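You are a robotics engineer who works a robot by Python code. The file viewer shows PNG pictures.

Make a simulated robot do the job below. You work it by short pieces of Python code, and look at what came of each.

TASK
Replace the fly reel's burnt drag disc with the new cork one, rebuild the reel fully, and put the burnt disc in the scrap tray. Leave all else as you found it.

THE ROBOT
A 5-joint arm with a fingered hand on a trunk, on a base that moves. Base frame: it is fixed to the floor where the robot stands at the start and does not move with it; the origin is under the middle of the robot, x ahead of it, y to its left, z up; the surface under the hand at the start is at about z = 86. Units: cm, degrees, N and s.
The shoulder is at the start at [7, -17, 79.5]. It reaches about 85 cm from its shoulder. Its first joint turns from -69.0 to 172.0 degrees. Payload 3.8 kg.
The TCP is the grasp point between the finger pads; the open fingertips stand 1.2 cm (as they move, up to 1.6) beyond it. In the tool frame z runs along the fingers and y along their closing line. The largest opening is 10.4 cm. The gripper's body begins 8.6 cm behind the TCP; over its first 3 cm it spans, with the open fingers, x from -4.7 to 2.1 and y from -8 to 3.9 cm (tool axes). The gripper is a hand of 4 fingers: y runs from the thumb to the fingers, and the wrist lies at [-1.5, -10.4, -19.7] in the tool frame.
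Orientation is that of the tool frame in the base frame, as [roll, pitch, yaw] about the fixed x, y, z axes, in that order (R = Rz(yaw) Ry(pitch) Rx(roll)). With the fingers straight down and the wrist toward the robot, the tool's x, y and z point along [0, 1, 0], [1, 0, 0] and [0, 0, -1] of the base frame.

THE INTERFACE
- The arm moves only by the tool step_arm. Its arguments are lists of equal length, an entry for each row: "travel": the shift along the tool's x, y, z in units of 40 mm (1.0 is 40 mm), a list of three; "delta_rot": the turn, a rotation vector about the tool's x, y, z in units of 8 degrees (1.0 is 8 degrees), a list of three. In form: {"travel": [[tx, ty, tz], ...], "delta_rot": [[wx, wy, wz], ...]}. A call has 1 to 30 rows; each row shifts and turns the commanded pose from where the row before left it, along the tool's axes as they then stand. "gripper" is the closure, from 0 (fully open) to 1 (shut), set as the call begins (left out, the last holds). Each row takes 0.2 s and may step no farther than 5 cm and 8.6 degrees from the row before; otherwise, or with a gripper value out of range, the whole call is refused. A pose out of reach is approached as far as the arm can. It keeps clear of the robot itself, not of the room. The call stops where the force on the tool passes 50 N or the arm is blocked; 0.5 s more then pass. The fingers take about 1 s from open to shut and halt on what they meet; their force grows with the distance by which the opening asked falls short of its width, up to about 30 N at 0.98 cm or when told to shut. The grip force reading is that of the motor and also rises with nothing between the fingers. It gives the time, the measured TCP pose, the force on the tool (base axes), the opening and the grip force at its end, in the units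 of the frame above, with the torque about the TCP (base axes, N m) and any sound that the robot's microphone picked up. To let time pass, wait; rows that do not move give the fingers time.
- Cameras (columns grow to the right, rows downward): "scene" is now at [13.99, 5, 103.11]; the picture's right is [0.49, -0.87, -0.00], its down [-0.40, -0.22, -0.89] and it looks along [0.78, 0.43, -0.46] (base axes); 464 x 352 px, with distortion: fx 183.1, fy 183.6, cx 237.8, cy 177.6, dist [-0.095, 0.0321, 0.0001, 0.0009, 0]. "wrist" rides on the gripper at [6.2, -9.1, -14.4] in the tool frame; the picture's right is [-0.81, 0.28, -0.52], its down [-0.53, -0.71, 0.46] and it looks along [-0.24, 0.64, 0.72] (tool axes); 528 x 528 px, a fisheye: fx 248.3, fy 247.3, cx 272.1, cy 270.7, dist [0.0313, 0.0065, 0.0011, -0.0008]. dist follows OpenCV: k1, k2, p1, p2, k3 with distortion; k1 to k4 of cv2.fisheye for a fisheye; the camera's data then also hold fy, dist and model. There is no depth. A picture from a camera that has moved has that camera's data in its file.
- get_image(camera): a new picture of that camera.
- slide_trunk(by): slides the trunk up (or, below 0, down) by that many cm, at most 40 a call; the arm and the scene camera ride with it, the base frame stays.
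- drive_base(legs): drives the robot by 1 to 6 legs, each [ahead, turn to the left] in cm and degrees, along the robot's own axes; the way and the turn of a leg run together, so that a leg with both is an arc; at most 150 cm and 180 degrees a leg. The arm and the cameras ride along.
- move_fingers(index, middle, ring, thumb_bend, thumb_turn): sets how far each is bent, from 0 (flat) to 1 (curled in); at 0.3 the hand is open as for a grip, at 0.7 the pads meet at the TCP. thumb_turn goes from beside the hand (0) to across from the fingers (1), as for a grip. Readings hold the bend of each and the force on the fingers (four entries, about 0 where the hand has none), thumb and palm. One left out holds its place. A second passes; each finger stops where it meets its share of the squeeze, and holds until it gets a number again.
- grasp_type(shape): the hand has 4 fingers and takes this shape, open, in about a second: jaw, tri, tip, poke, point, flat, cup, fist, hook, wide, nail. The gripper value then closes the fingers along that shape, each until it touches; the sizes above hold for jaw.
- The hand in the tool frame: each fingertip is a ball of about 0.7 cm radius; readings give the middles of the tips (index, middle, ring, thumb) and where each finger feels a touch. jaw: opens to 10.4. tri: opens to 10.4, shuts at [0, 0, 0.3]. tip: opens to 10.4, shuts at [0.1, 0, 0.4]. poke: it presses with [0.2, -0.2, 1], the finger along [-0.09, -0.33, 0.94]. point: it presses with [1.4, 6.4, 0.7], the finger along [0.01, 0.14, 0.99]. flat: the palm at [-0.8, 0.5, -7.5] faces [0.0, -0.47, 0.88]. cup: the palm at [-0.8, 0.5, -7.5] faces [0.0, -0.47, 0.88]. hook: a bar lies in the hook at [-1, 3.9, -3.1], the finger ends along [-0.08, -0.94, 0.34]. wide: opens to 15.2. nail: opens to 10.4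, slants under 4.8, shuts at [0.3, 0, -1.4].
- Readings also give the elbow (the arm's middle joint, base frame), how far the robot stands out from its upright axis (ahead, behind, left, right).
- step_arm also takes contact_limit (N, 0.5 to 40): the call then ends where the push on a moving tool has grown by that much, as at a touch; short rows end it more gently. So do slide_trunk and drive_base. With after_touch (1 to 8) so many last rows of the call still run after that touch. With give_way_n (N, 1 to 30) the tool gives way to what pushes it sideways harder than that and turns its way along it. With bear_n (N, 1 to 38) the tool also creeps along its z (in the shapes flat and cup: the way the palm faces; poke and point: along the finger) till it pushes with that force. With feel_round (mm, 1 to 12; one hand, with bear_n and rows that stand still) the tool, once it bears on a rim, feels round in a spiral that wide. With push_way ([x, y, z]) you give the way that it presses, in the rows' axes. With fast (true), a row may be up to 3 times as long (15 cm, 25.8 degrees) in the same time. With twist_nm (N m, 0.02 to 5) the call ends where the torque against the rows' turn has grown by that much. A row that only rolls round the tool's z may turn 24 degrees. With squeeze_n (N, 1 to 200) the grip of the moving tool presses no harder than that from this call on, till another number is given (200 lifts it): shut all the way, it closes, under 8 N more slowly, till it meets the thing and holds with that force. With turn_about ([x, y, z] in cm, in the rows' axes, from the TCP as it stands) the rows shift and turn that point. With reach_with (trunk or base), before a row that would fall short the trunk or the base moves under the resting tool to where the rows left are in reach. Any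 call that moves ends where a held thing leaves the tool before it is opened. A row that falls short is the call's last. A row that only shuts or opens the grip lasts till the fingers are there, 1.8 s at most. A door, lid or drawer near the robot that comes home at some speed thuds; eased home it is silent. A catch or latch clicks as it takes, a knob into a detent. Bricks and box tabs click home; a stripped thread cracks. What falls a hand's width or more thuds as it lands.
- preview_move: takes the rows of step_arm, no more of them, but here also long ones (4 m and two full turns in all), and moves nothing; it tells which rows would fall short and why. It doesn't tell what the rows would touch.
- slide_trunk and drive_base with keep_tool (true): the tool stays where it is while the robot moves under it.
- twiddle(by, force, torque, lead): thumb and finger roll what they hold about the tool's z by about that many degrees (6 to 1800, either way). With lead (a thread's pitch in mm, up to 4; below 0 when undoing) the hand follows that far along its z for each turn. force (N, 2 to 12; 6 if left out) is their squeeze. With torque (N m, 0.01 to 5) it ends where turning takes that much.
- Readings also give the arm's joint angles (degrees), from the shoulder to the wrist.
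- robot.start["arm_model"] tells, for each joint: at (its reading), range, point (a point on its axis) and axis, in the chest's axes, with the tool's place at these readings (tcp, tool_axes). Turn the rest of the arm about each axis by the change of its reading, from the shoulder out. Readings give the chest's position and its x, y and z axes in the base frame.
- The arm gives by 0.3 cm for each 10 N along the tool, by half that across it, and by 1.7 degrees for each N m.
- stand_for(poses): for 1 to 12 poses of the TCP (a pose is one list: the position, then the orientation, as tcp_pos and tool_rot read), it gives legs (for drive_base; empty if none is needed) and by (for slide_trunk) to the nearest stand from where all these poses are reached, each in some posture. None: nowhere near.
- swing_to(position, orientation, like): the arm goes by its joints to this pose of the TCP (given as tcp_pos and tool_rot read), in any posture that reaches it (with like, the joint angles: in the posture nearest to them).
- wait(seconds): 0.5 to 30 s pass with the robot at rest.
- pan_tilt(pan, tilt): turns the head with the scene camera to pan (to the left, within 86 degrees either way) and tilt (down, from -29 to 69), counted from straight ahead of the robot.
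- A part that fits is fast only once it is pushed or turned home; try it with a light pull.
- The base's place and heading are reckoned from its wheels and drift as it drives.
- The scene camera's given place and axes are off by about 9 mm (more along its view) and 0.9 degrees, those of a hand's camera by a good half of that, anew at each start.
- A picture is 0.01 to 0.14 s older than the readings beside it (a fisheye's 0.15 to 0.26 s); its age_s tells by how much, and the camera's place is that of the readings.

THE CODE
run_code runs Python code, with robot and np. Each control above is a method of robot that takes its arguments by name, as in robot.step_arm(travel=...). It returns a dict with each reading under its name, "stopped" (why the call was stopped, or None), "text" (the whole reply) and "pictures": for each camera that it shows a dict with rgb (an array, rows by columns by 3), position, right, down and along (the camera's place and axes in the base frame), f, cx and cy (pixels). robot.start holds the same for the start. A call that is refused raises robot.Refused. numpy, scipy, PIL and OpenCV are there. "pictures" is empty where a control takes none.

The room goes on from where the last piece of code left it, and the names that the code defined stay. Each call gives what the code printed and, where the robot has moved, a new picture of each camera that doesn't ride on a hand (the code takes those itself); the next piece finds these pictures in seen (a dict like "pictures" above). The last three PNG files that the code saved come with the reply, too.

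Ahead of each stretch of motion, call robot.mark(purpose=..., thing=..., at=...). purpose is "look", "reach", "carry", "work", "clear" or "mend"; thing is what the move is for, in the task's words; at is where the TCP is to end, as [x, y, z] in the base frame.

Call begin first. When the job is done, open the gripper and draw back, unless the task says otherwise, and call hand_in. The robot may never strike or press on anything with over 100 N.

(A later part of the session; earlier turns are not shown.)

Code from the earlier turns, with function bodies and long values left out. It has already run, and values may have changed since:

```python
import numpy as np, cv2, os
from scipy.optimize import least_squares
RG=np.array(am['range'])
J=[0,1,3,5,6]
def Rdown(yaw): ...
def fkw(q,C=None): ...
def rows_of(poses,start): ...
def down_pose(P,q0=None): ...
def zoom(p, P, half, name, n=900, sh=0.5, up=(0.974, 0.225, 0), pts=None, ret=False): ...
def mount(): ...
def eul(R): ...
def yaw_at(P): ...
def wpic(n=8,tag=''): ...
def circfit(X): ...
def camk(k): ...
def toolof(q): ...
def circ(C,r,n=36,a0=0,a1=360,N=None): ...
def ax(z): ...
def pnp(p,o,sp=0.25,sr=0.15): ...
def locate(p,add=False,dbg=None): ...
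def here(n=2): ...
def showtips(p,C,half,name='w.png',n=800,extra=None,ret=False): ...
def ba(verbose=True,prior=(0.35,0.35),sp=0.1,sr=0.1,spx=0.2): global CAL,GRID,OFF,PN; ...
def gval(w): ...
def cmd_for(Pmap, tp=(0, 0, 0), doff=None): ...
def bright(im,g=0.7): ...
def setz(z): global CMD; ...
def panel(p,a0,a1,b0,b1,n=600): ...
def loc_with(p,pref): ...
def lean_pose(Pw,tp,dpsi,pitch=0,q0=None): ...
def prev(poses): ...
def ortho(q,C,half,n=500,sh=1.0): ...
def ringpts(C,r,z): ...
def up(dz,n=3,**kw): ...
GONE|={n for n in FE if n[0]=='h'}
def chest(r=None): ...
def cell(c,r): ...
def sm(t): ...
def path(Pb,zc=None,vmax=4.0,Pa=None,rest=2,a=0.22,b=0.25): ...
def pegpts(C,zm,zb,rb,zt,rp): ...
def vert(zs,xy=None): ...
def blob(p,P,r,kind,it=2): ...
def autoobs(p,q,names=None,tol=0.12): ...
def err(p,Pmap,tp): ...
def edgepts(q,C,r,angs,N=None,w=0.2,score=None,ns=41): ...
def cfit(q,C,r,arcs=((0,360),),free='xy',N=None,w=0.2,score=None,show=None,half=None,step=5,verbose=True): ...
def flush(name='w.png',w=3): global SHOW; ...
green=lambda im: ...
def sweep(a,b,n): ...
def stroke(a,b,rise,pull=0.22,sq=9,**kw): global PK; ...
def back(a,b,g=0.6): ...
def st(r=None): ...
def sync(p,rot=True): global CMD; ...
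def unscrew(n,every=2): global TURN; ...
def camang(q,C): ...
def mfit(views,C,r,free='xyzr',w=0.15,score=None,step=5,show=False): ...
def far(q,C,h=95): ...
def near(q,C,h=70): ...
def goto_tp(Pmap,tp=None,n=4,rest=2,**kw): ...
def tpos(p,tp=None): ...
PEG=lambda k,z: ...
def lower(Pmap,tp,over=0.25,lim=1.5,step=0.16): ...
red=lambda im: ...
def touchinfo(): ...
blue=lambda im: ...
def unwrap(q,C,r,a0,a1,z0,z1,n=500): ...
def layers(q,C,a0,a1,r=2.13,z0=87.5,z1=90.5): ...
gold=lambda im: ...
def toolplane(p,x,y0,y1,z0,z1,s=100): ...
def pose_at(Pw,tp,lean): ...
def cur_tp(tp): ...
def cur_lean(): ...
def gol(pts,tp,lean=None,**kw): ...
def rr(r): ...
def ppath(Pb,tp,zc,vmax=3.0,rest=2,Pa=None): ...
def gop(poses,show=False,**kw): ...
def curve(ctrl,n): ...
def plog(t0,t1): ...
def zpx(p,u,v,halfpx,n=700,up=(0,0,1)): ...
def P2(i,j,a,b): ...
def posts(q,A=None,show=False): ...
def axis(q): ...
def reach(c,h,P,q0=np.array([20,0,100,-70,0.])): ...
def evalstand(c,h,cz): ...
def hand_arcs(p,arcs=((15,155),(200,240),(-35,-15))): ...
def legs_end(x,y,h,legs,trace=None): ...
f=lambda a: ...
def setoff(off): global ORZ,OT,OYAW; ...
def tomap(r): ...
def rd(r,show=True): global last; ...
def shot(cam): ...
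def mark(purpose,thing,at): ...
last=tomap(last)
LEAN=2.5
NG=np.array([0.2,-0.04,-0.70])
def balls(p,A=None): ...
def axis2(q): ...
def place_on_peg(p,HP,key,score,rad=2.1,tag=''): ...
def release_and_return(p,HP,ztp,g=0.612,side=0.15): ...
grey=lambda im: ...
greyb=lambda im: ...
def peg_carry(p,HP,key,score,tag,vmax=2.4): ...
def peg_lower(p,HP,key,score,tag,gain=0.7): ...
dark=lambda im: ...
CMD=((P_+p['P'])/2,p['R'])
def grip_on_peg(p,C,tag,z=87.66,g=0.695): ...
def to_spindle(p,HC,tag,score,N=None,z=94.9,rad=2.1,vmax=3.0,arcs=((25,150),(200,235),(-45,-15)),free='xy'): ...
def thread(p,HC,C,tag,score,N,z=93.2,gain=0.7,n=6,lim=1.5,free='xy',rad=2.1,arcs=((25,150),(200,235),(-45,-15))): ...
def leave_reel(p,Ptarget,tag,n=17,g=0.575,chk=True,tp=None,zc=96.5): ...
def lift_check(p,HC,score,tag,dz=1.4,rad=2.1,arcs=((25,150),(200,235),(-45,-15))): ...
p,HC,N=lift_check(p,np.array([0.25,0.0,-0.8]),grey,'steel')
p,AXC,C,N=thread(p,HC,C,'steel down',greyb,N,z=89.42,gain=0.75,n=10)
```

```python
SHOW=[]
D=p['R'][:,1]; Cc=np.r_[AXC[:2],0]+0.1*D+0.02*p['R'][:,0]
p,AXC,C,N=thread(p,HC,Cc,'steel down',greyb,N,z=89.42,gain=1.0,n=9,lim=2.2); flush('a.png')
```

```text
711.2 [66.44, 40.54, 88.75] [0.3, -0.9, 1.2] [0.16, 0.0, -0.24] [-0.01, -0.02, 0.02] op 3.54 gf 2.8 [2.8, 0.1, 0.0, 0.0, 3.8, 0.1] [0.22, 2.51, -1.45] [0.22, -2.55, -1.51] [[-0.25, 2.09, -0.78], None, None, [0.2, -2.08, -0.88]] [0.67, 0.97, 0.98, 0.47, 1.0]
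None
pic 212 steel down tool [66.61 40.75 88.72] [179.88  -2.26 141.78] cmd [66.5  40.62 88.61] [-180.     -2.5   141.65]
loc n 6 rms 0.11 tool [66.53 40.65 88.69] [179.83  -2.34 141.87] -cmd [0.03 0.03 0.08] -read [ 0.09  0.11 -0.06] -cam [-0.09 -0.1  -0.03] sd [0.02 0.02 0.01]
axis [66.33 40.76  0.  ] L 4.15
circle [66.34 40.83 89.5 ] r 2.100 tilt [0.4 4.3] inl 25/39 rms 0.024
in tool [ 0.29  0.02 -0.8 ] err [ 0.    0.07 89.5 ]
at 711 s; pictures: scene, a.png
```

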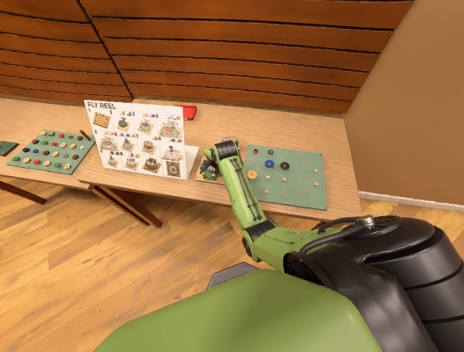

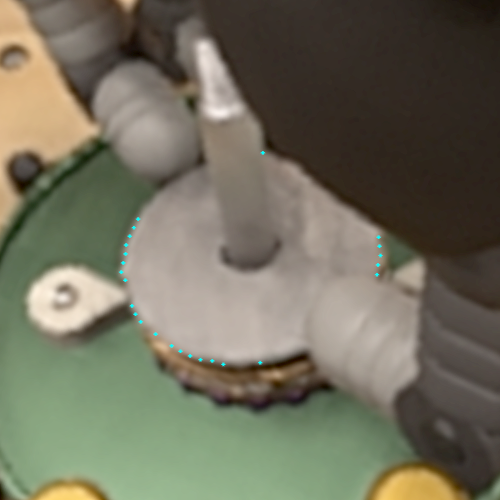

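```python
SHOW=[]
mark('clear','steel drag washer',[66.5,40.6,88.7])
pts=leave_reel(p,PEG('p01',88.75),'steel',n=15)
mark('reach','top cork disc',[69.55,23.45,87.16])
r=gol(pts,NG); rr(r)
p=wpic(tag='above cork'); q=locate(p)
C,_,_=cfit(q,PEG('p01',88.1),2.1,arcs=hand_arcs(p,((25,110),(-60,-25))),free='xy',score=red,w=0.3,show=True,half=5); balls(p,C)
flush('a.png')
```

```text
712.3 [66.5, 40.68, 88.75] [-0.5, 0.9, 0.5] None [-0.01, -0.02, 0.0] op 4.28 gf 0.0 [0.0, 0.1, 0.0, 0.0, 0.1, 0.0] [0.1, 2.87, -1.38] [0.11, -3.01, -1.48] None [0.62, 0.94, 0.96, 0.41, 1.0]
pic 213 steel released tool [66.59 40.72 88.88] [-179.67   -2.59  141.41] cmd [66.59 40.6  88.73] [-180.     -2.5   141.53]
loc n 6 rms 0.09 tool [66.52 40.59 88.71] [-179.76   -2.71  141.39] -cmd [-0.06 -0.01 -0.03] -read [ 0.02 -0.09 -0.04] -cam [-0.06 -0.13 -0.17] sd [0.02 0.02 0.01]
715.8 [69.41, 23.48, 88.03] [0.0, -0.5, 0.4] [0.12, 0.05, -0.38] [0.0, 0.0, -0.01] op 4.33 gf 0.1 [0.1, 0.0, 0.1, 0.1, 0.1, 0.0] [0.16, 2.96, -1.41] [0.11, -3.01, -1.48] None [0.62, 0.93, 0.95, 0.41, 1.0]
pic 214 above cork tool [69.47 23.52 87.99] [-179.98   -2.57  115.74] cmd [69.59 23.51 88.04] [-180.     -2.5   115.86]
loc n 5 rms 0.11 tool [69.49 23.34 88.06] [-179.85   -2.51  115.68] -cmd [-0.11 -0.16  0.02] -read [ 0.08 -0.14  0.03] -cam [ 0.01 -0.17  0.07] sd [0.03 0.02 0.01]
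circle [69.46 23.65 88.1 ] r 2.100 tilt [0. 0.] inl 23/24 rms 0.025
 ball d,e,z 2.85 -0.19 89.47 | ball d,e,z -3.12 -0.24 89.55 | tp d,e,z -0.15 -0.12 88.77
at 716 s; pictures: scene, a.png
```

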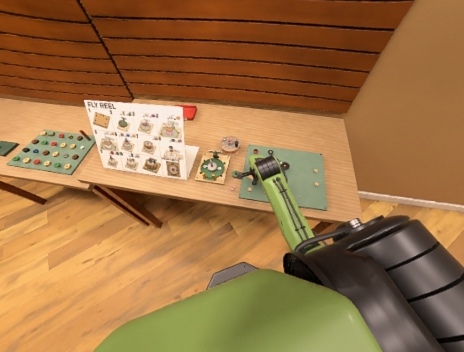

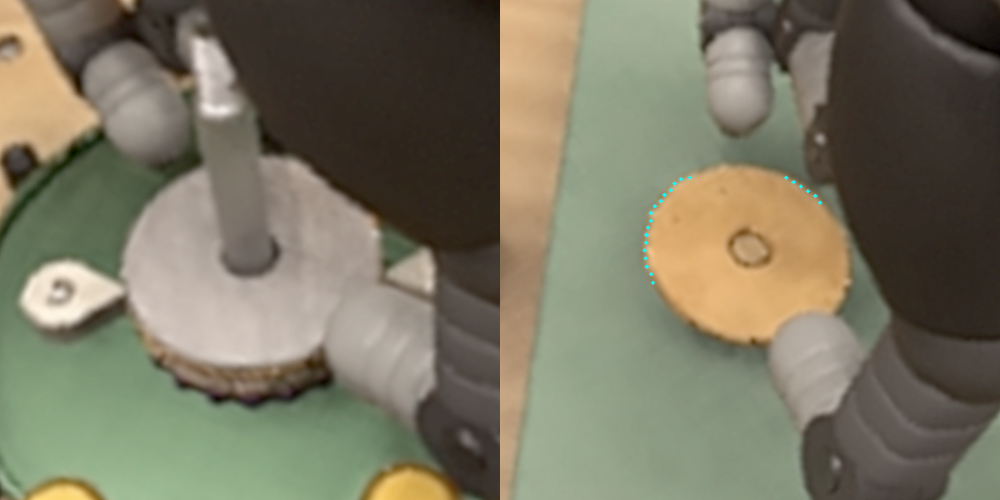

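```python
mark('work','top cork disc',[69.55,23.47,87.14]); SHOW=[]
p=grip_on_peg(p,np.array([69.48,23.65,88]),'cork',z=87.83)
SHOW.append(bright(zoom(p['q'],PEG('p01',88),3.5,None,500,ret=True)[0]))
ff=last['finger forces']
if ff[0]>1.5 and ff[4]>1.5:
    mark('carry','top cork disc',[66.5,40.6,88.9])
    p,HC,N=lift_check(p,np.array([0.25,0.0,-0.83]),red,'cork')
flush('a.png')
```

```text
717.1 [69.52, 23.56, 87.26] [0.6, -0.4, 0.0] [0.17, 0.26, -0.4] [0.0, -0.02, 0.02] op 4.1 gf 0.1 [0.0, 0.1, 0.0, 0.1, 0.0, 0.1] [0.09, 2.89, -1.32] [0.12, -2.81, -1.52] None [0.64, 0.93, 0.95, 0.42, 1.0]
pic 215 at cork tool [69.6  23.48 87.24] [-179.95   -2.5   116.18] cmd [69.57 23.48 87.12] [180.    -2.5  116.15]
loc n 5 rms 0.07 tool [69.53 23.47 87.24] [-179.88   -2.53  116.19] -cmd [-0.04 -0.01  0.11] -read [ 0.01 -0.09 -0.02] -cam [-0.07 -0.01 -0.01] sd [0.03 0.02 0.01]
 ball d,e,z 2.86 -0.15 88.55 | ball d,e,z -2.84 -0.13 88.77 | tp d,e,z -0.07 -0.01 87.94
718.3 [69.57, 23.56, 87.23] [0.0, 0.8, 0.8] None [0.0, -0.04, 0.0] op 3.56 gf 2.7 [3.6, 0.1, 0.1, 0.1, 3.7, 0.0] [0.15, 2.55, -1.42] [0.08, -2.61, -1.48] [[-0.06, 2.03, -0.86], None, None, [0.15, -2.1, -1.01]] [0.68, 0.96, 0.98, 0.46, 1.0]
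pic 216 cork pinched tool [69.66 23.49 87.22] [-179.96   -2.48  116.17] cmd [69.57 23.5  87.19] [-180.     -2.5   116.15]
loc n 5 rms 0.10 tool [69.58 23.48 87.15] [-179.89   -2.53  116.19] -cmd [ 0.01 -0.02 -0.04] -read [ 0.01 -0.08 -0.08] -cam [-0.08 -0.01 -0.07] sd [0.03 0.02 0.01]
 ball d,e,z 2.56 -0.11 88.57 | ball d,e,z -2.60 -0.18 88.63 | tp d,e,z -0.03 -0.03 87.86
719.8 [69.56, 23.53, 88.7] [-0.2, 0.9, -0.3] [0.21, 0.15, -0.02] [0.02, -0.02, -0.02] op 3.58 gf 3.1 [3.1, 0.0, 0.0, 0.0, 3.8, 0.0] [0.15, 2.55, -1.42] [0.22, -2.66, -1.47] [[-0.16, 2.03, -0.79], None, None, [0.04, -2.04, -0.98]] [0.67, 0.97, 0.98, 0.46, 1.0]
None
pic 217 cork lifted tool [69.65 23.65 88.69] [179.86  -2.48 115.86] cmd [69.58 23.48 88.55] [-180.     -2.5   115.68]
loc n 6 rms 0.13 tool [69.55 23.49 88.67] [-179.94   -2.5   115.82] -cmd [-0.03  0.01  0.12] -read [-0.01 -0.04 -0.03] -cam [-0.1  -0.16 -0.02] sd [0.03 0.02 0.01]
circle [69.41 23.61 89.51] r 2.100 tilt [0.  1.5] inl 34/38 rms 0.014
circle [69.39 23.61 89.51] r 2.100 tilt [0.3 0.9] inl 35/38 rms 0.021
in tool [ 0.21 -0.09 -0.83] [  3.2   0.6 -57.2]
at 720 s; pictures: scene, a.png
```

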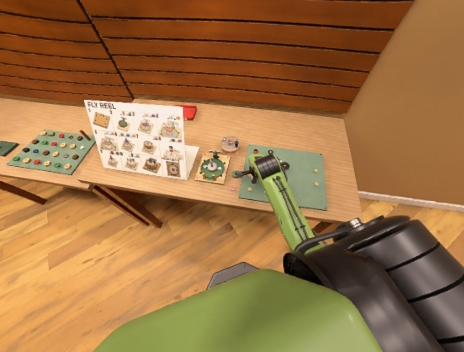

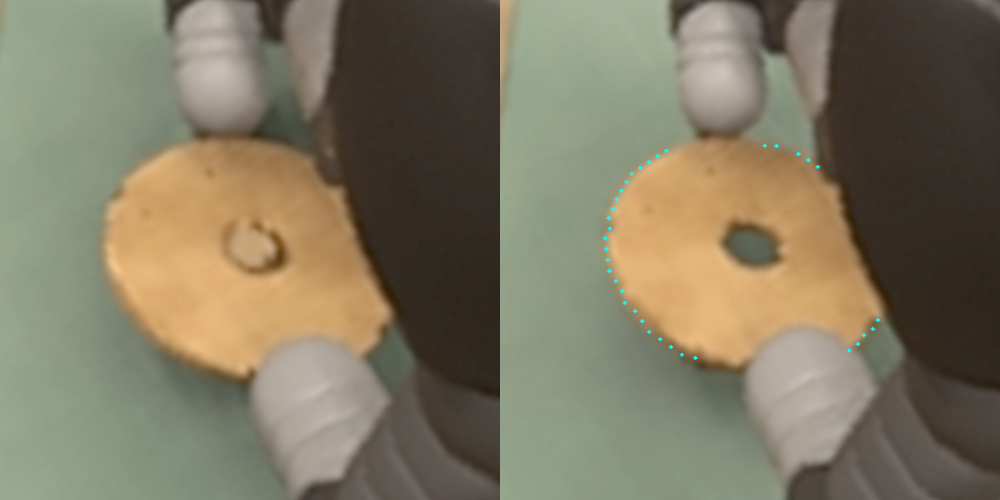

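```python
SHOW=[]; HC=np.array([0.2,-0.02,-0.85])
p,AXC,C,N=to_spindle(p,HC,'cork',red,N,z=94.8)
if np.linalg.norm((C-AXC)[:2])<0.4 and last['stopped'] is None:
    p,AXC,C,N=thread(p,HC,C,'cork on thread',red,N,z=93.3,n=5,gain=0.8)
    if np.linalg.norm((C-AXC)[:2])<0.25 and last['stopped'] is None:
        p,AXC,C,N=thread(p,HC,C,'cork down',red,N,z=89.65,gain=0.8,n=9,lim=2.2)
flush('a.png')
```

```text
722.4 [66.53, 40.87, 93.77] [-0.7, 0.1, 0.8] [0.34, 0.03, -0.17] [-0.01, 0.0, -0.01] op 3.54 gf 3.3 [3.0, 0.0, 0.1, 0.1, 3.9, 0.1] [0.15, 2.55, -1.42] [0.22, -2.66, -1.47] [[-0.24, 2.02, -0.81], None, None, [0.01, -2.04, -0.97]] [0.68, 0.97, 0.98, 0.46, 1.0]
None
pic 218 cork over spindle tool [66.56 40.99 93.63] [-179.86   -2.66  142.37] cmd [66.48 40.68 93.94] [-180.     -2.5   142.69]
loc n 7 rms 0.08 tool [66.6  40.78 93.73] [-179.9    -2.53  142.5 ] -cmd [ 0.12  0.1  -0.21] -read [ 0.07 -0.09 -0.04] -cam [ 0.04 -0.22  0.1 ] sd [0.02 0.03 0.01]
axis [66.35 40.77  0.  ] L 4.18
circle [66.43 40.8  94.59] r 2.100 tilt [-0.1  0.9] inl 23/38 rms 0.021
in tool [ 0.18 -0.09 -0.85] err [ 0.08  0.03 94.59]
724.2 [66.61, 40.73, 92.63] [-0.4, 0.0, 0.5] [0.45, 0.01, 0.35] [0.03, 0.01, -0.02] op 3.54 gf 2.8 [3.1, 0.0, 0.0, 0.1, 3.9, 0.0] [0.15, 2.55, -1.42] [0.22, -2.66, -1.47] [[-0.19, 1.96, -0.84], None, None, [0.08, -2.06, -0.98]] [0.68, 0.97, 0.98, 0.46, 1.0]
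None
pic 219 cork on thread tool [66.48 40.92 92.46] [179.78  -2.34 142.61] cmd [66.53 40.75 92.44] [-180.     -2.5   142.43]
loc n 7 rms 0.08 tool [66.56 40.8  92.51] [179.69  -2.32 142.64] -cmd [0.03 0.04 0.06] -read [-0.05  0.07 -0.12] -cam [ 0.08 -0.12  0.04] sd [0.02 0.02 0.01]
axis [66.34 40.77  0.  ] L 4.16
circle [66.35 40.81 93.36] r 2.100 tilt [-0.1  0.9] inl 29/38 rms 0.024
in tool [ 0.22 -0.11 -0.85] err [ 0.01  0.05 93.36]
725.5 [66.38, 40.81, 92.1] [-0.5, 0.2, -0.2] None [-0.02, -0.01, -0.02] op 3.55 gf 2.7 [2.9, 0.0, 0.0, 0.0, 4.4, 0.0] [0.15, 2.55, -1.42] [0.22, -2.66, -1.47] [[-0.17, 1.95, -0.76], None, None, [0.07, -2.09, -1.05]] [0.68, 0.97, 0.98, 0.46, 1.0]
stopped in row 4: the force on the tool changed by as much as was asked; the commanded pose now lies on the row's line, as far along as the tool got
pic 220 cork down tool [66.58 40.91 92.24] [-179.78   -2.39  142.52] cmd [66.55 40.75 88.79] [-180.     -2.5   141.76]
loc n 7 rms 0.10 tool [66.53 40.79 92.06] [-179.85   -2.43  142.52] -cmd [-0.01  0.03  3.26] -read [ 0.15 -0.02 -0.04] -cam [-0.05 -0.12 -0.18] sd [0.02 0.02 0.01]
axis [66.34 40.77  0.  ] L 4.16
circle [66.36 40.81 92.92] r 2.100 tilt [-0.1  0.9] inl 29/39 rms 0.024
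in tool [ 0.19 -0.09 -0.85] err [ 0.02  0.04 92.91]
at 726 s; pictures: scene, a.png
```

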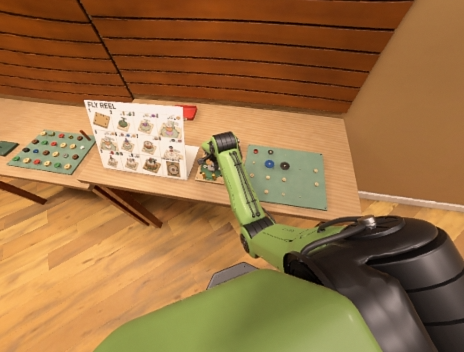

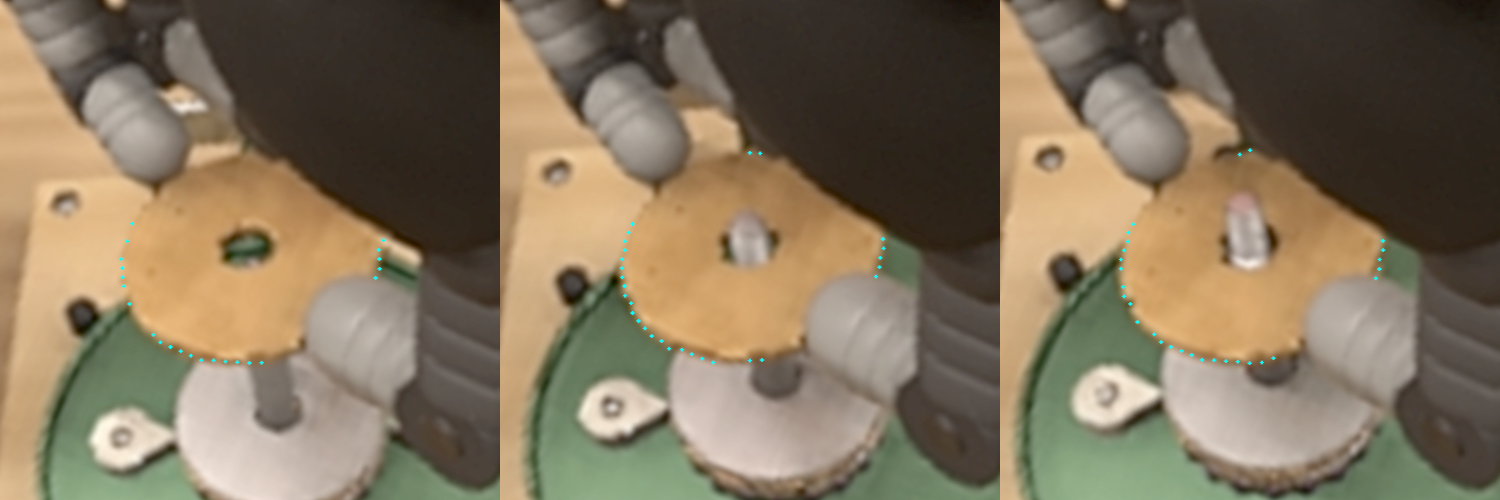

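```python
SHOW=[]
D=p['R'][:,1]; Cc=np.r_[AXC[:2],0]+0.1*D
p,AXC,C,N=thread(p,HC,Cc,'cork down',red,N,z=89.65,gain=1.0,n=8,lim=2.2); flush('a.png')
```

```text
727.1 [66.41, 40.59, 91.2] [1.9, 0.0, 0.3] None [0.04, 0.0, 0.0] op 3.57 gf 2.8 [3.3, 0.1, 0.1, 0.0, 3.4, 0.1] [0.15, 2.55, -1.42] [0.22, -2.66, -1.47] [[-0.05, 2.13, -0.77], None, None, [0.07, -2.01, -0.99]] [0.67, 0.97, 0.98, 0.47, 1.0]
stopped in row 5: the force on the tool changed by as much as was asked; the commanded pose now lies on the row's line, as far along as the tool got
pic 221 cork down tool [66.61 40.66 91.24] [-179.95   -2.64  141.79] cmd [66.47 40.71 88.79] [-180.     -2.5   141.81]
loc n 7 rms 0.09 tool [66.54 40.67 91.19] [179.92  -2.62 141.84] -cmd [ 0.07 -0.04  2.4 ] -read [ 0.13  0.08 -0.01] -cam [-0.06  0.01 -0.05] sd [0.02 0.02 0.01]
axis [66.36 40.77  0.  ] L 4.16
circle [66.39 40.74 92.05] r 2.100 tilt [-0.1  0.9] inl 30/38 rms 0.025
in tool [ 0.2  -0.04 -0.85] err [ 0.02 -0.03 92.05]
at 727 s; pictures: scene, a.png
```

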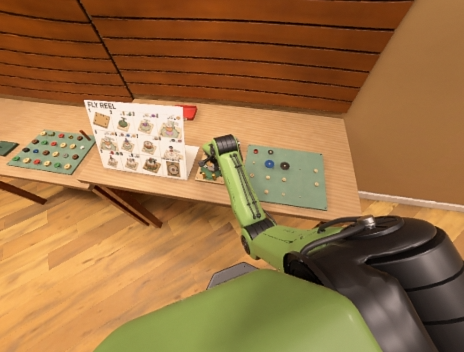

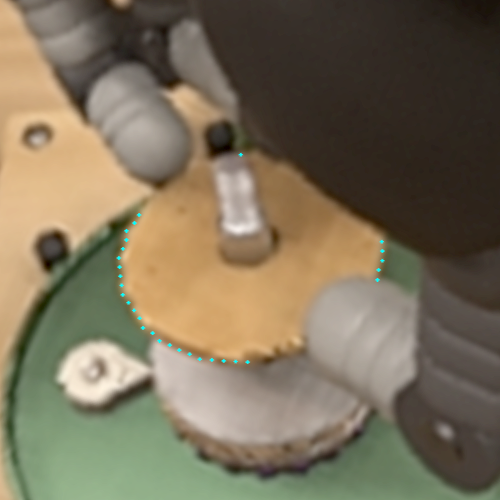

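```python
SHOW=[]
Cc=np.r_[AXC[:2],0]-np.array([0.04,0.03,0])
p,AXC,C,N=thread(p,HC,Cc,'cork down',red,N,z=89.65,gain=1.0,n=6,lim=3.5)
if last['stopped'] is None:
    mark('clear','top cork disc',[66.5,40.6,88.8])
    pts=leave_reel(p,PEG('p12',88.75),'cork',n=17)
    mark('reach','blue pressure plate',[77.65,18.3,87.12])
    r=gol(pts,NG); rr(r)
    GONE.discard('p01'); GONE.discard('p11')
    p=wpic(tag='above plate'); q=locate(p)
    C,_,_=cfit(q,PEG('p12',88.08),2.08,arcs=hand_arcs(p,((25,110),(-60,-25))),free='xy',score=blue,w=0.3,show=True,half=5); balls(p,C)
flush('a.png')
```

```text
729.1 [66.46, 40.66, 88.84] [-0.2, -0.7, 0.2] [0.59, -0.3, -0.03] [-0.01, -0.02, 0.0] op 3.57 gf 3.1 [3.0, 0.2, 0.0, 0.0, 3.8, 0.0] [0.15, 2.55, -1.42] [0.22, -2.66, -1.47] [[-0.17, 2.07, -0.74], None, None, [0.11, -2.05, -0.89]] [0.67, 0.97, 0.98, 0.47, 1.0]
None
pic 222 cork down tool [66.54 40.86 88.87] [179.98  -2.48 141.74] cmd [66.58 40.7  88.79] [-180.     -2.5   141.66]
loc n 5 rms 0.07 tool [66.53 40.74 88.84] [179.91  -2.55 141.77] -cmd [-0.05  0.04  0.05] -read [0.07 0.08 0.  ] -cam [-0.01 -0.13 -0.03] sd [0.02 0.02 0.01]
axis [66.36 40.76  0.  ] L 4.14
circle [66.42 40.81 89.7 ] r 2.100 tilt [-0.1  0.9] inl 27/38 rms 0.025
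in tool [ 0.18 -0.01 -0.85] err [ 0.06  0.05 89.7 ]
730.2 [66.62, 40.82, 88.91] [-0.5, -0.9, 0.3] None [-0.03, 0.0, 0.01] op 4.34 gf 0.0 [0.0, 0.0, 0.0, 0.1, 0.0, 0.0] [0.22, 2.86, -1.42] [0.13, -3.0, -1.52] None [0.62, 0.94, 0.96, 0.4, 1.0]
pic 223 cork released tool [66.59 40.69 88.79] [-179.92   -2.43  141.5 ] cmd [66.6  40.68 88.89] [-180.     -2.5   141.64]
loc n 6 rms 0.09 tool [66.57 40.63 88.84] [179.97  -2.46 141.7 ] -cmd [-0.03 -0.05 -0.05] -read [-0.05 -0.19 -0.07] -cam [-0.03 -0.06  0.05] sd [0.02 0.02 0.01]
734.1 [77.52, 18.18, 88.24] [-0.1, -0.8, -0.2] [0.32, -0.27, 0.28] [0.0, -0.04, 0.01] op 4.37 gf 0.0 [0.0, 0.1, 0.0, 0.0, 0.0, 0.1] [0.15, 2.88, -1.36] [0.13, -3.0, -1.52] None [0.62, 0.93, 0.95, 0.4, 1.0]
pic 224 above plate tool [77.68 18.21 88.21] [179.88  -2.45  98.59] cmd [77.71 18.35 88.04] [-180.     -2.5    98.54]
loc n 5 rms 0.16 tool [77.56 18.07 88.16] [-179.97   -2.38   98.53] -cmd [-0.14 -0.29  0.12] -read [ 0.04 -0.11 -0.08] -cam [-0.12 -0.14 -0.05] sd [0.03 0.02 0.02]
circle [77.66 18.46 88.08] r 2.080 tilt [0. 0.] inl 22/24 rms 0.024
 ball d,e,z 2.73 -0.28 89.52 | ball d,e,z -3.15 -0.30 89.68 | tp d,e,z -0.20 -0.20 88.87
at 734 s; pictures: scene, a.png
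```

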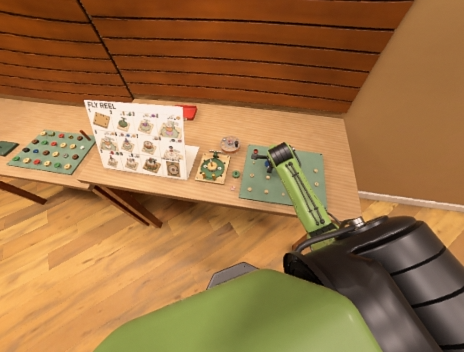

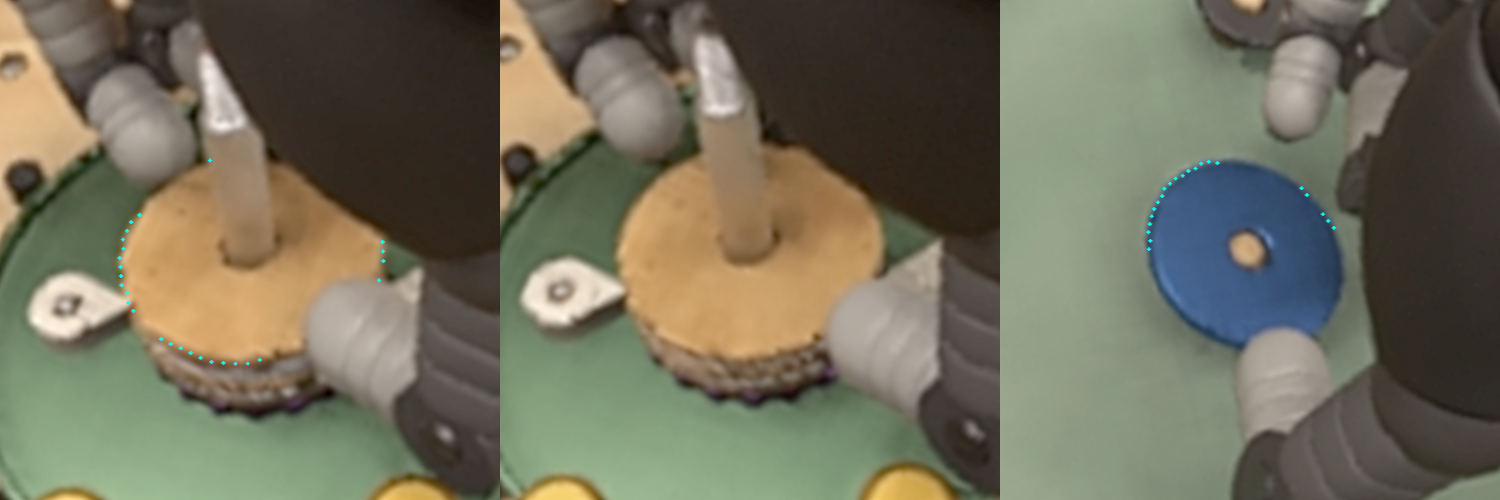

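```python
mark('work','blue pressure plate',[77.7,18.3,87.1]); SHOW=[]
p=grip_on_peg(p,np.array([77.66,18.48,88]),'plate',z=87.79)
SHOW.append(bright(zoom(p['q'],PEG('p12',88),3.5,None,500,ret=True)[0]))
ff=last['finger forces']
if ff[0]>1.5 and ff[4]>1.5:
    mark('carry','blue pressure plate',[66.5,40.6,89.15])
    p,HC,N=lift_check(p,np.array([0.25,0.0,-0.83]),blue,'plate',rad=2.08)
flush('a.png')
```

```text
736.2 [77.78, 18.45, 87.12] [0.2, 0.3, -1.3] [0.05, -0.15, 0.03] [0.0, -0.01, 0.0] op 4.06 gf 0.0 [0.1, 0.0, 0.0, 0.0, 0.1, 0.1] [0.21, 2.64, -1.42] [0.09, -2.82, -1.49] None [0.65, 0.93, 0.95, 0.43, 1.0]
pic 225 at plate tool [77.66 18.46 87.13] [-179.77   -2.58   99.13] cmd [77.69 18.27 87.08] [-180.     -2.5    99.05]
loc n 4 rms 0.14 tool [77.69 18.28 87.07] [-179.7    -2.56   99.08] -cmd [ 0.    0.01 -0.02] -read [-0.09 -0.17 -0.05] -cam [ 0.04 -0.18 -0.06] sd [0.03 0.03 0.02]
 ball d,e,z 2.65 -0.06 88.48 | ball d,e,z -2.81 -0.18 88.57 | tp d,e,z -0.03 -0.03 87.78
737.3 [77.79, 18.44, 87.15] [-0.7, 0.1, 1.1] None [-0.02, 0.0, -0.02] op 3.68 gf 2.3 [3.0, 0.1, 0.0, 0.1, 3.2, 0.1] [0.13, 2.53, -1.42] [0.06, -2.61, -1.48] [[-0.18, 2.12, -0.84], None, None, [-0.16, -1.99, -0.9]] [0.67, 0.97, 0.98, 0.46, 1.0]
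pic 226 plate pinched tool [77.67 18.44 87.15] [-179.81   -2.58   99.13] cmd [77.71 18.3  87.11] [-180.     -2.5    99.06]
loc n 4 rms 0.14 tool [77.67 18.34 87.08] [-179.74   -2.62   99.12] -cmd [-0.04  0.04 -0.03] -read [-0.12 -0.1  -0.07] -cam [ 0.   -0.1  -0.07] sd [0.03 0.03 0.02]
 ball d,e,z 2.53 -0.07 88.49 | ball d,e,z -2.61 -0.14 88.57 | tp d,e,z -0.05 0.03 87.79
738.8 [77.69, 18.33, 88.54] [0.2, 0.4, 0.4] [-0.04, -0.2, -0.45] [0.01, 0.02, -0.02] op 3.66 gf 3.4 [2.7, 0.1, 0.0, 0.0, 2.7, 0.1] [0.13, 2.53, -1.42] [0.06, -2.61, -1.48] [[-0.31, 2.06, -0.86], None, None, [-0.12, -1.99, -0.81]] [0.67, 0.97, 0.99, 0.47, 1.0]
None
pic 227 plate lifted tool [77.84 18.45 88.45] [179.69  -2.62  98.62] cmd [77.67 18.34 88.48] [180.    -2.5   98.26]
loc n 4 rms 0.13 tool [77.7  18.29 88.42] [179.73  -2.72  98.59] -cmd [ 0.02 -0.05 -0.06] -read [ 0.01 -0.04 -0.12] -cam [-0.15 -0.16 -0.03] sd [0.03 0.04 0.02]
circle [77.65 18.4  89.26] r 2.080 tilt [-3.4  6. ] inl 36/39 rms 0.015
circle [77.65 18.4  89.26] r 2.080 tilt [-3.9  5.9] inl 36/39 rms 0.025
in tool [ 0.15 -0.03 -0.83] [  9.1  -2.7 -56.5]
at 739 s; pictures: scene, a.png
```

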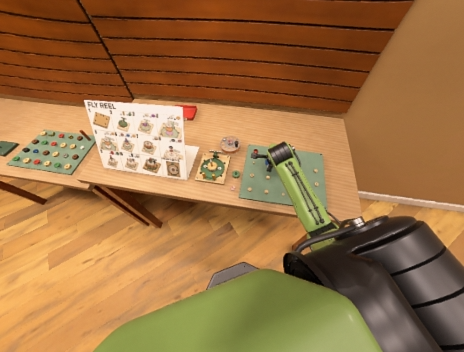

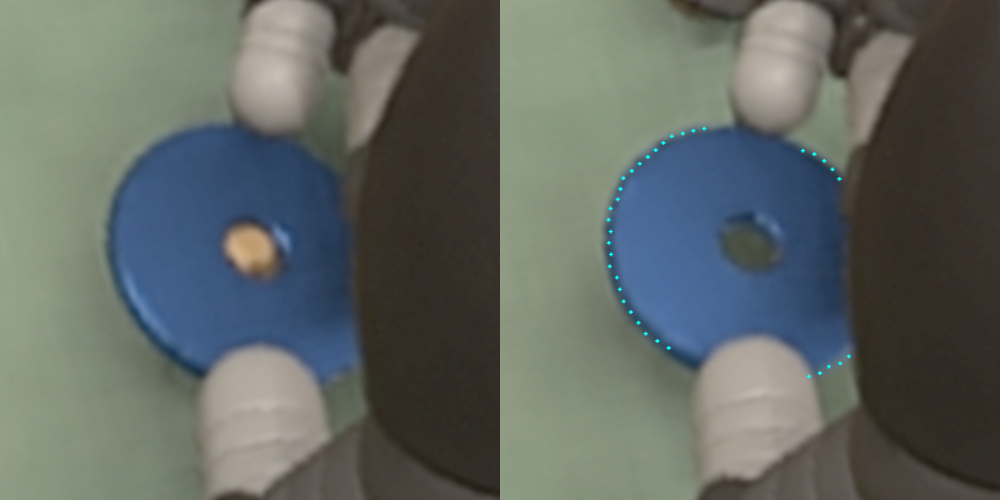

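```python
import inspect
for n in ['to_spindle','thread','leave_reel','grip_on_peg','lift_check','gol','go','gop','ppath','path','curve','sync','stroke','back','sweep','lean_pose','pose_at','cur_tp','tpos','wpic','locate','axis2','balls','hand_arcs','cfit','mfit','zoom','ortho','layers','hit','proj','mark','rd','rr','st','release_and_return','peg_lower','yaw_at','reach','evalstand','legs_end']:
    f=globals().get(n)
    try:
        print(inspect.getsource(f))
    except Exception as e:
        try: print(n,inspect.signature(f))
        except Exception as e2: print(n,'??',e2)
print(HC,N,AXC)
```

```text
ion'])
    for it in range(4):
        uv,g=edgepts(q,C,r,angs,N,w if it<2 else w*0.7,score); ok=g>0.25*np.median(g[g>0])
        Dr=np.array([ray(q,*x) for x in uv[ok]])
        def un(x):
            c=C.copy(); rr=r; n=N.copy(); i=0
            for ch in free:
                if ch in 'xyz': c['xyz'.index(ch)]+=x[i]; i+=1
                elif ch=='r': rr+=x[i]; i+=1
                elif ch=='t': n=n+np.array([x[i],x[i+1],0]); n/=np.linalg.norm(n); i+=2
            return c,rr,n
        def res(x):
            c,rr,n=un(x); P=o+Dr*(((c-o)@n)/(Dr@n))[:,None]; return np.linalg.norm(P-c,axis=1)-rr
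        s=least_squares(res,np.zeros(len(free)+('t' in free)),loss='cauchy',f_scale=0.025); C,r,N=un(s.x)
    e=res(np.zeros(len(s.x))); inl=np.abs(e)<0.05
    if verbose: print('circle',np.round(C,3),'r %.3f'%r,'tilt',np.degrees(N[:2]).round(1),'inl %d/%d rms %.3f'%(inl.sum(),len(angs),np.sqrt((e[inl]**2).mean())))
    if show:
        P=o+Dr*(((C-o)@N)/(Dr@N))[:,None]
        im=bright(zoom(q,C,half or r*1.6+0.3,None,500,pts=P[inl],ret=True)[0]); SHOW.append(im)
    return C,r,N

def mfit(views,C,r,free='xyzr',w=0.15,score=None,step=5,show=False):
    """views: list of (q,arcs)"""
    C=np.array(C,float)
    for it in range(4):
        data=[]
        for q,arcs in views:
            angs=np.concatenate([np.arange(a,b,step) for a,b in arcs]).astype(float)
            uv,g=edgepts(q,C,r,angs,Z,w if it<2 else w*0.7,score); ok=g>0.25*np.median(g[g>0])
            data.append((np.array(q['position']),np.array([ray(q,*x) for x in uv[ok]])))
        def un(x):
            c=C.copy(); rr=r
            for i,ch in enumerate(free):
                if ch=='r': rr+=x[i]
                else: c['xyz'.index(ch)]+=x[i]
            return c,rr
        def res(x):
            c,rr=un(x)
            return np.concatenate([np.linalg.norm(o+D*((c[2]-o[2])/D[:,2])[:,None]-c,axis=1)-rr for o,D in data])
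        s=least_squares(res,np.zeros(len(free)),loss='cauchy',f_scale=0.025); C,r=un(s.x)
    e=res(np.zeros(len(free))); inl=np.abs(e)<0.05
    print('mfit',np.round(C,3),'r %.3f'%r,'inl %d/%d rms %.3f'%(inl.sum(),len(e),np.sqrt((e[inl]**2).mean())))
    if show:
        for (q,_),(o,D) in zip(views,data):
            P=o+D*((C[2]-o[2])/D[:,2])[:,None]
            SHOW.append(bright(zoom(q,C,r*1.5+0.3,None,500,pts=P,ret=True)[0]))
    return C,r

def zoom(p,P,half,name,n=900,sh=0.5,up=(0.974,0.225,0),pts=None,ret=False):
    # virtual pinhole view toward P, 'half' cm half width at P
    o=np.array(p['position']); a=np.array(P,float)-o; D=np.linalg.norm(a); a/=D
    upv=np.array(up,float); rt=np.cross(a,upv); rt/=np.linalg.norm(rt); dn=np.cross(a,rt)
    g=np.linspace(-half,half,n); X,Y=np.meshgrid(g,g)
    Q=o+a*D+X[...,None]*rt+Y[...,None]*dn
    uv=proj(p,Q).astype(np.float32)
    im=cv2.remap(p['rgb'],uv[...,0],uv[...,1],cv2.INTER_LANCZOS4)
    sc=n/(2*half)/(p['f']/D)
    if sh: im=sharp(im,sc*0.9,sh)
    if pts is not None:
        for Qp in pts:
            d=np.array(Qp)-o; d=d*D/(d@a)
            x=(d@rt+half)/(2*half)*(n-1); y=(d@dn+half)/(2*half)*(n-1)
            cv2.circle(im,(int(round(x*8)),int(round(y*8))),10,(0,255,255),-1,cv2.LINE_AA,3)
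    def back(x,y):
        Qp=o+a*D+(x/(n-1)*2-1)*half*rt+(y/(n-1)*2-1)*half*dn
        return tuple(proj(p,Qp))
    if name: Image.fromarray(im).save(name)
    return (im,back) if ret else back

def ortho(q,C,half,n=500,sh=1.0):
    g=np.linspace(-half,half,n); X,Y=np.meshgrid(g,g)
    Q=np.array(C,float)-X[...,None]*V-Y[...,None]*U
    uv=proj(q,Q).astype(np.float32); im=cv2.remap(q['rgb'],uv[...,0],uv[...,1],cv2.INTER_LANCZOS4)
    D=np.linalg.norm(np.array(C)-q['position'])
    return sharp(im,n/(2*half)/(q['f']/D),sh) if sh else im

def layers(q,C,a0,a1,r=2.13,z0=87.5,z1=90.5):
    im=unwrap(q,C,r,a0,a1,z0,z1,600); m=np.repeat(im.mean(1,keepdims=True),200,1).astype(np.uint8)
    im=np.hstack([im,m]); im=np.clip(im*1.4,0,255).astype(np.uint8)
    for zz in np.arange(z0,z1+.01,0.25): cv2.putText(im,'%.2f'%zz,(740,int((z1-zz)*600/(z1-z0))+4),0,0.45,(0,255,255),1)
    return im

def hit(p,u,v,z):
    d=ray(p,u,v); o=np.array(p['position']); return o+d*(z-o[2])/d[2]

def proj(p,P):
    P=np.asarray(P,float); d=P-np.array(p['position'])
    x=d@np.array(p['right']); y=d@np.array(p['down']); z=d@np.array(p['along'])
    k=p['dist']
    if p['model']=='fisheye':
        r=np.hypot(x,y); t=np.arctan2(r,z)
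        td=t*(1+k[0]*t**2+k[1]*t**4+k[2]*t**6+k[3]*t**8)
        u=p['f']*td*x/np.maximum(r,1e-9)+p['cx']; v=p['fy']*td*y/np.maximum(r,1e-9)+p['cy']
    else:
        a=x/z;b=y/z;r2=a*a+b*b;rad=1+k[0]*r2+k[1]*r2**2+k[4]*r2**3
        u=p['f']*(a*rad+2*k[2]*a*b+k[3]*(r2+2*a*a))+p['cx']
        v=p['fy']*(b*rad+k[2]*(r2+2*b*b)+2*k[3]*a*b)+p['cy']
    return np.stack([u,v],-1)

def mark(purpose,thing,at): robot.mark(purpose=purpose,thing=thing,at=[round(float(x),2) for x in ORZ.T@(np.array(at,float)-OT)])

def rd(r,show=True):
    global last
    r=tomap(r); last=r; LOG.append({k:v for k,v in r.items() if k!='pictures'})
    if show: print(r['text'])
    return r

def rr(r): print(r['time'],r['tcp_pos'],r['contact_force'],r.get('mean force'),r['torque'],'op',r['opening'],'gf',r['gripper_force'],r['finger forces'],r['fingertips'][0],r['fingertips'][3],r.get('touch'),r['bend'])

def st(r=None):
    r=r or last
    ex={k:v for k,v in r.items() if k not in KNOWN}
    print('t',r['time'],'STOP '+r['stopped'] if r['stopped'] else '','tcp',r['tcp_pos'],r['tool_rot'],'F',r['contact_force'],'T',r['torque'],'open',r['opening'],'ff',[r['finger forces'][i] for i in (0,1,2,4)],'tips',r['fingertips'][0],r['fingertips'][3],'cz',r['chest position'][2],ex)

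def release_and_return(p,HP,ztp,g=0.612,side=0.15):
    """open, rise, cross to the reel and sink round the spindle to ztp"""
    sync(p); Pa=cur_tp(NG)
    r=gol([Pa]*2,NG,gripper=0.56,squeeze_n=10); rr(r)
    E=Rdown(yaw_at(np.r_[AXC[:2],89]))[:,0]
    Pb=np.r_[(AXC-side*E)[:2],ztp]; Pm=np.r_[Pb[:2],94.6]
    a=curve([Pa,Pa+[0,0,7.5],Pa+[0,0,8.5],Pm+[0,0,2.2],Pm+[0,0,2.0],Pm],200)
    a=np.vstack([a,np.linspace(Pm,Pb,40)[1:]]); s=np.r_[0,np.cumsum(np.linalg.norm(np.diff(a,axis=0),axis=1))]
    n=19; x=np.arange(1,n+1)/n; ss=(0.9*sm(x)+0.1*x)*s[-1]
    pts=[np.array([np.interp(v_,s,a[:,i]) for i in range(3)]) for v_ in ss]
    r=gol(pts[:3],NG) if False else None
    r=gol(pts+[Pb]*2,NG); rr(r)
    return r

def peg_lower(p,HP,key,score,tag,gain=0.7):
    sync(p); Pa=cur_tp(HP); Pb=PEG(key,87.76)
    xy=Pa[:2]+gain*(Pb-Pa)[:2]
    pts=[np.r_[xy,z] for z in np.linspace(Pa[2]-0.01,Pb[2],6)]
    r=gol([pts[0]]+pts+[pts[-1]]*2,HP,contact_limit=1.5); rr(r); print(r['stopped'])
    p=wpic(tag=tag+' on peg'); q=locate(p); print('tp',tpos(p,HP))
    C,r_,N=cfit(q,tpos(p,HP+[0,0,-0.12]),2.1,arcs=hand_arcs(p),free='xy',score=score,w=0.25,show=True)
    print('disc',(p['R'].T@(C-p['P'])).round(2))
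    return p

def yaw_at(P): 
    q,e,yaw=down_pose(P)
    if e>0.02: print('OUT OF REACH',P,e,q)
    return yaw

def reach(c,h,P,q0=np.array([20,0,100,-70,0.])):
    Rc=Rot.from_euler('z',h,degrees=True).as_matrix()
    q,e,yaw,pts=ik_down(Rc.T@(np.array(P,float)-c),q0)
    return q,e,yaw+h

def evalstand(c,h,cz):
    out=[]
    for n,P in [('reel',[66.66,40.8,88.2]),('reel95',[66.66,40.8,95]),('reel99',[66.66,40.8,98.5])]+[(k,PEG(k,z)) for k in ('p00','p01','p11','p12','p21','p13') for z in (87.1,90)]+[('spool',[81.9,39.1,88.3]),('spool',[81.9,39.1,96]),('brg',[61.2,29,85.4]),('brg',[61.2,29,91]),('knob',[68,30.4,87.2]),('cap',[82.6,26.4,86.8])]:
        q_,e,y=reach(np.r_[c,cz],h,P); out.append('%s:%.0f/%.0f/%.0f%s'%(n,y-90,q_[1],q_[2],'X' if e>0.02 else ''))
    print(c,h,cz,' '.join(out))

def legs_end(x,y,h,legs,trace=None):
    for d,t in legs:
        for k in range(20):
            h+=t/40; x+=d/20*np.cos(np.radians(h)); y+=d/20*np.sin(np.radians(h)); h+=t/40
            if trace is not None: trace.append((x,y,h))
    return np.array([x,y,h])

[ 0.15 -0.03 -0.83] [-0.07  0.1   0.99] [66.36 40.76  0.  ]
at 739 s; pictures: none, as the robot has not moved
```

```python
mark('carry','blue pressure plate',np.r_[AXC[:2],90.7])
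SHOW.clear()
p,AXC,C,N=to_spindle(p,HC,'plate',blue,N,z=94.8,rad=2.08)
flush('a.png') if 'name' in str(inspect.signature(flush)) else flush()
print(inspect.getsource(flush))
```

```text
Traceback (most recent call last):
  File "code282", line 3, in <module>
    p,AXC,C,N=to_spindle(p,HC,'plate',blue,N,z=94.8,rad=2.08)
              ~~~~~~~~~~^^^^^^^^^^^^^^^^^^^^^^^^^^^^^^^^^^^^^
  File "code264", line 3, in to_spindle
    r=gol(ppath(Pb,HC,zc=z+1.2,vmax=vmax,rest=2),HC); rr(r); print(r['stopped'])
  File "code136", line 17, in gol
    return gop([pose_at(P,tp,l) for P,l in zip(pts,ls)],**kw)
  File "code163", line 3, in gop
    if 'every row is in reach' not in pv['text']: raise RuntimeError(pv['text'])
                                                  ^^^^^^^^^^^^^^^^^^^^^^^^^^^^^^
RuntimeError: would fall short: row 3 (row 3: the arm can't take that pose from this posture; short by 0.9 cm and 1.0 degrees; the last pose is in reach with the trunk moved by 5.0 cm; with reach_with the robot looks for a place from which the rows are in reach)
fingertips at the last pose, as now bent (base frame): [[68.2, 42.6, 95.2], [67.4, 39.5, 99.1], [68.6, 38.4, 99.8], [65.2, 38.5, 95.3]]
at 739 s; pictures: scene
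```

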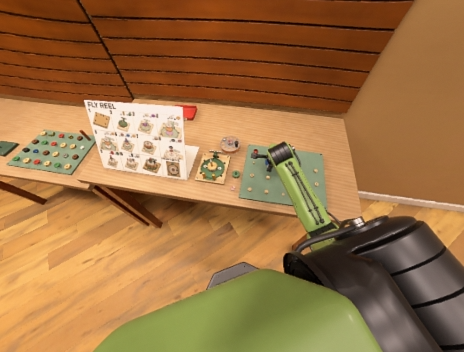

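```python
print(last['joint angles'] if 'joint angles' in last else last.keys())
print(RG[J])
Pb=np.r_[AXC[:2],94.8]
pts=ppath(Pb,HC,zc=96,vmax=3,rest=2)
def qof(Pw,tp,lean):
    tp=np.array(tp,float); Pw=np.array(Pw,float)
    P0=Pw-Rdown(yaw_at(Pw-[0,0,-tp[2]]))@tp
    qn=down_pose(P0)[0]
    def f(q):
        P,R=fkw(q); return np.r_[P+R@tp-Pw,20*R[2,1],20*(R[2,0]-np.sin(np.radians(lean)))]
    r=least_squares(f,qn,bounds=(RG[J,0],RG[J,1])); return r.x
for P in pts: print(P.round(2),qof(P,HC,LEAN).round(1),eul(pose_at(P,HC,LEAN)[1]))
print(CMD[0],eul(CMD[1]))
```

```text
[5.9, 20.7, 0.0, 100.3, 0.0, -74.6, 39.6]
[[ -66.  170.]
 [ -23.  147.]
 [   2.  144.]
 [-115.  115.]
 [-172.  172.]]
[77.65 18.4  90.  ] [  6.2  20.9 101.6 -76.9  40.3] [180.    -2.5   97.69]
[77.65 18.4  91.32] [  6.8  21.3 103.5 -79.7  40.9] [180.   -2.5  96.8]
[77.65 18.4  93.13] [  7.9  21.8 106.  -83.6  41.7] [180.    -2.5   95.56]
[77.29 19.11 95.09] [  9.5  21.3 108.5 -87.4  40.6] [180.    -2.5   96.05]
[76.22 21.22 95.89] [ 10.8  18.5 109.5 -88.   35.3] [180.   -2.5 100.9]
[74.98 23.67 96.  ] [ 11.9  15.  109.4 -87.2  29. ] [-180.    -2.5  106.8]
[73.68 26.25 96.  ] [ 13.   11.3 108.7 -86.3  22.6] [-180.     -2.5   112.78]
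[72.36 28.87 96.  ] [ 14.3   7.5 107.5 -85.4  16.3] [-180.     -2.5   118.63]
[71.06 31.44 96.  ] [ 15.7   3.9 105.9 -84.7  10.4] [-180.    -2.5  124.2]
[69.82 33.9  96.  ] [ 17.1   0.6 103.9 -83.9   5.1] [-180.     -2.5   129.36]
[68.68 36.15 96.  ] [ 18.4  -2.4 101.8 -83.3   0.5] [-180.     -2.5   133.96]
[67.68 38.13 96.  ] [ 19.7  -4.8  99.7 -82.6  -3.4] [-180.     -2.5   137.89]
[66.87 39.75 96.  ] [ 20.8  -6.7  97.7 -82.1  -6.3] [-180.     -2.5   141.03]
[66.36 40.75 95.54] [ 21.2  -7.8  95.9 -80.9  -8. ] [-180.     -2.5   142.86]
[66.36 40.76 94.8 ] [ 20.8  -7.8  95.  -79.5  -8. ] [-180.     -2.5   142.75]
[66.36 40.76 94.8 ] [ 20.8  -7.8  95.  -79.5  -8. ] [-180.     -2.5   142.75]
[66.36 40.76 94.8 ] [ 20.8  -7.8  95.  -79.5  -8. ] [-180.     -2.5   142.75]
[77.7  18.29 88.42] [179.67  -2.65  98.58]
at 739 s; pictures: none, as the robot has not moved
```

```python
def pv(poses):
    tr,dr=rows_of(poses,CMD); t=robot.preview_move(travel=tr,delta_rot=dr)['text']; return t.split('\n')[0]
print(last['tcp_pos'],last['tool_rot'],last['chest position'])
for vm in (3,2.6,2.3):
  for zc in (96,95.6):
    pts=ppath(Pb,HC,zc=zc,vmax=vm,rest=2)
    print(vm,zc,len(pts),pv([pose_at(P,HC,LEAN) for P in pts]))
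```

```text
[77.69, 18.33, 88.54] [179.6, -2.6, np.float64(98.54)] [18.41, 6.38, 134.31]
3 96 17 would fall short: row 3 (row 3: the arm can't take that pose from this posture; short by 0.9 cm and 1.0 degrees; the last pose is in reach with the trunk moved by 5.0 cm; with reach_with the robot looks for a place from which the rows are in reach)
3 95.6 17 would fall short: row 3 (row 3: the arm can't take that pose from this posture; short by 0.8 cm and 1.0 degrees; the last pose is in reach with the trunk moved by 5.0 cm; with reach_with the robot looks for a place from which the rows are in reach)
2.6 96 19 every row is in reach
2.6 95.6 19 every row is in reach
2.3 96 22 would fall short: row 8 (row 8: the arm can't take that pose from this posture; short by 1.3 cm and 2.0 degrees; the last pose is in reach with the trunk moved by 5.0 cm; with reach_with the robot looks for a place from which the rows are in reach)
2.3 95.6 21 would fall short: row 9 (row 9: the arm can't take that pose from this posture; short by 2.5 cm and 4.0 degrees; the last pose is in reach with the trunk moved by 5.0 cm; with reach_with the robot looks for a place from which the rows are in reach)
at 739 s; pictures: scene
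```

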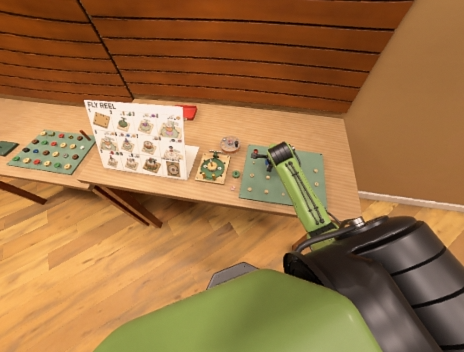

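```python
mark('carry','blue pressure plate',np.r_[AXC[:2],90.7])
SHOW.clear()
p,AXC,C,N=to_spindle(p,HC,'plate',blue,N,z=94.8,rad=2.08,vmax=2.6)
flush()
```

```text
740.4 [77.03, 19.86, 94.86] [0.4, 0.3, -0.3] None [0.02, 0.0, -0.02] op 3.66 gf 2.8 [2.6, 0.1, 0.1, 0.0, 2.6, 0.1] [0.13, 2.53, -1.42] [0.06, -2.61, -1.48] [[-0.24, 2.04, -0.74], None, None, [-0.22, -2.01, -0.82]] [0.67, 0.97, 0.99, 0.47, 1.0]
None
pic 228 plate over spindle tool [77.   19.9  94.79] [-179.97   -2.7    97.59] cmd [66.47 40.71 93.96] [-180.     -2.5   142.75]
loc n 10 rms 0.13 tool [77.   19.84 94.81] [179.94  -2.65  97.62] -cmd [ 10.53 -20.87   0.85] -read [-0.03 -0.02 -0.05] -cam [-0.   -0.06  0.02] sd [0.02 0.04 0.02]
numpy/_core/fromnumeric.py:3860: RuntimeWarning: Mean of empty slice.
  return _methods._mean(a, axis=axis, dtype=dtype,
numpy/_core/_methods.py:144: RuntimeWarning: invalid value encountered in divide
  ret = ret.dtype.type(ret / rcount)
Traceback (most recent call last):
  File "code237", line 3, in axis2
    m,n,L=posts(q); A=m+5.31*(0.5*n+0.5*U)+np.array([0.05,-0.06,0])+POFF; A[2]=0
          ~~~~~^^^
  File "code207", line 5, in posts
    c,_,_=cfit(q,C,0.48,arcs=far(q,C,110)[1],free='xy',score=lambda im: im[...,0]-im[...,2]*0.5-im[...,1]*0.3,w=0.3,step=10,verbose=False,show=show)
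          ~~~~^^^^^^^^^^^^^^^^^^^^^^^^^^^^^^^^^^^^^^^^^^^^^^^^^^^^^^^^^^^^^^^^^^^^^^^^^^^^^^^^^^^^^^^^^^^^^^^^^^^^^^^^^^^^^^^^^^^^^^^^^^^^^^^^^^^^^^
  File "code74", line 32, in cfit
    s=least_squares(res,np.zeros(len(free)+('t' in free)),loss='cauchy',f_scale=0.025); C,r,N=un(s.x)
  File "code74", line 31, in res
    c,rr,n=un(x); P=o+Dr*(((c-o)@n)/(Dr@n))[:,None]; return np.linalg.norm(P-c,axis=1)-rr
                                     ~~^~
ValueError: matmul: Input operand 1 has a mismatch in its core dimension 0, with gufunc signature (n?,k),(k,m?)->(n?,m?) (size 3 is different from 0)
at 740 s; pictures: scene
```

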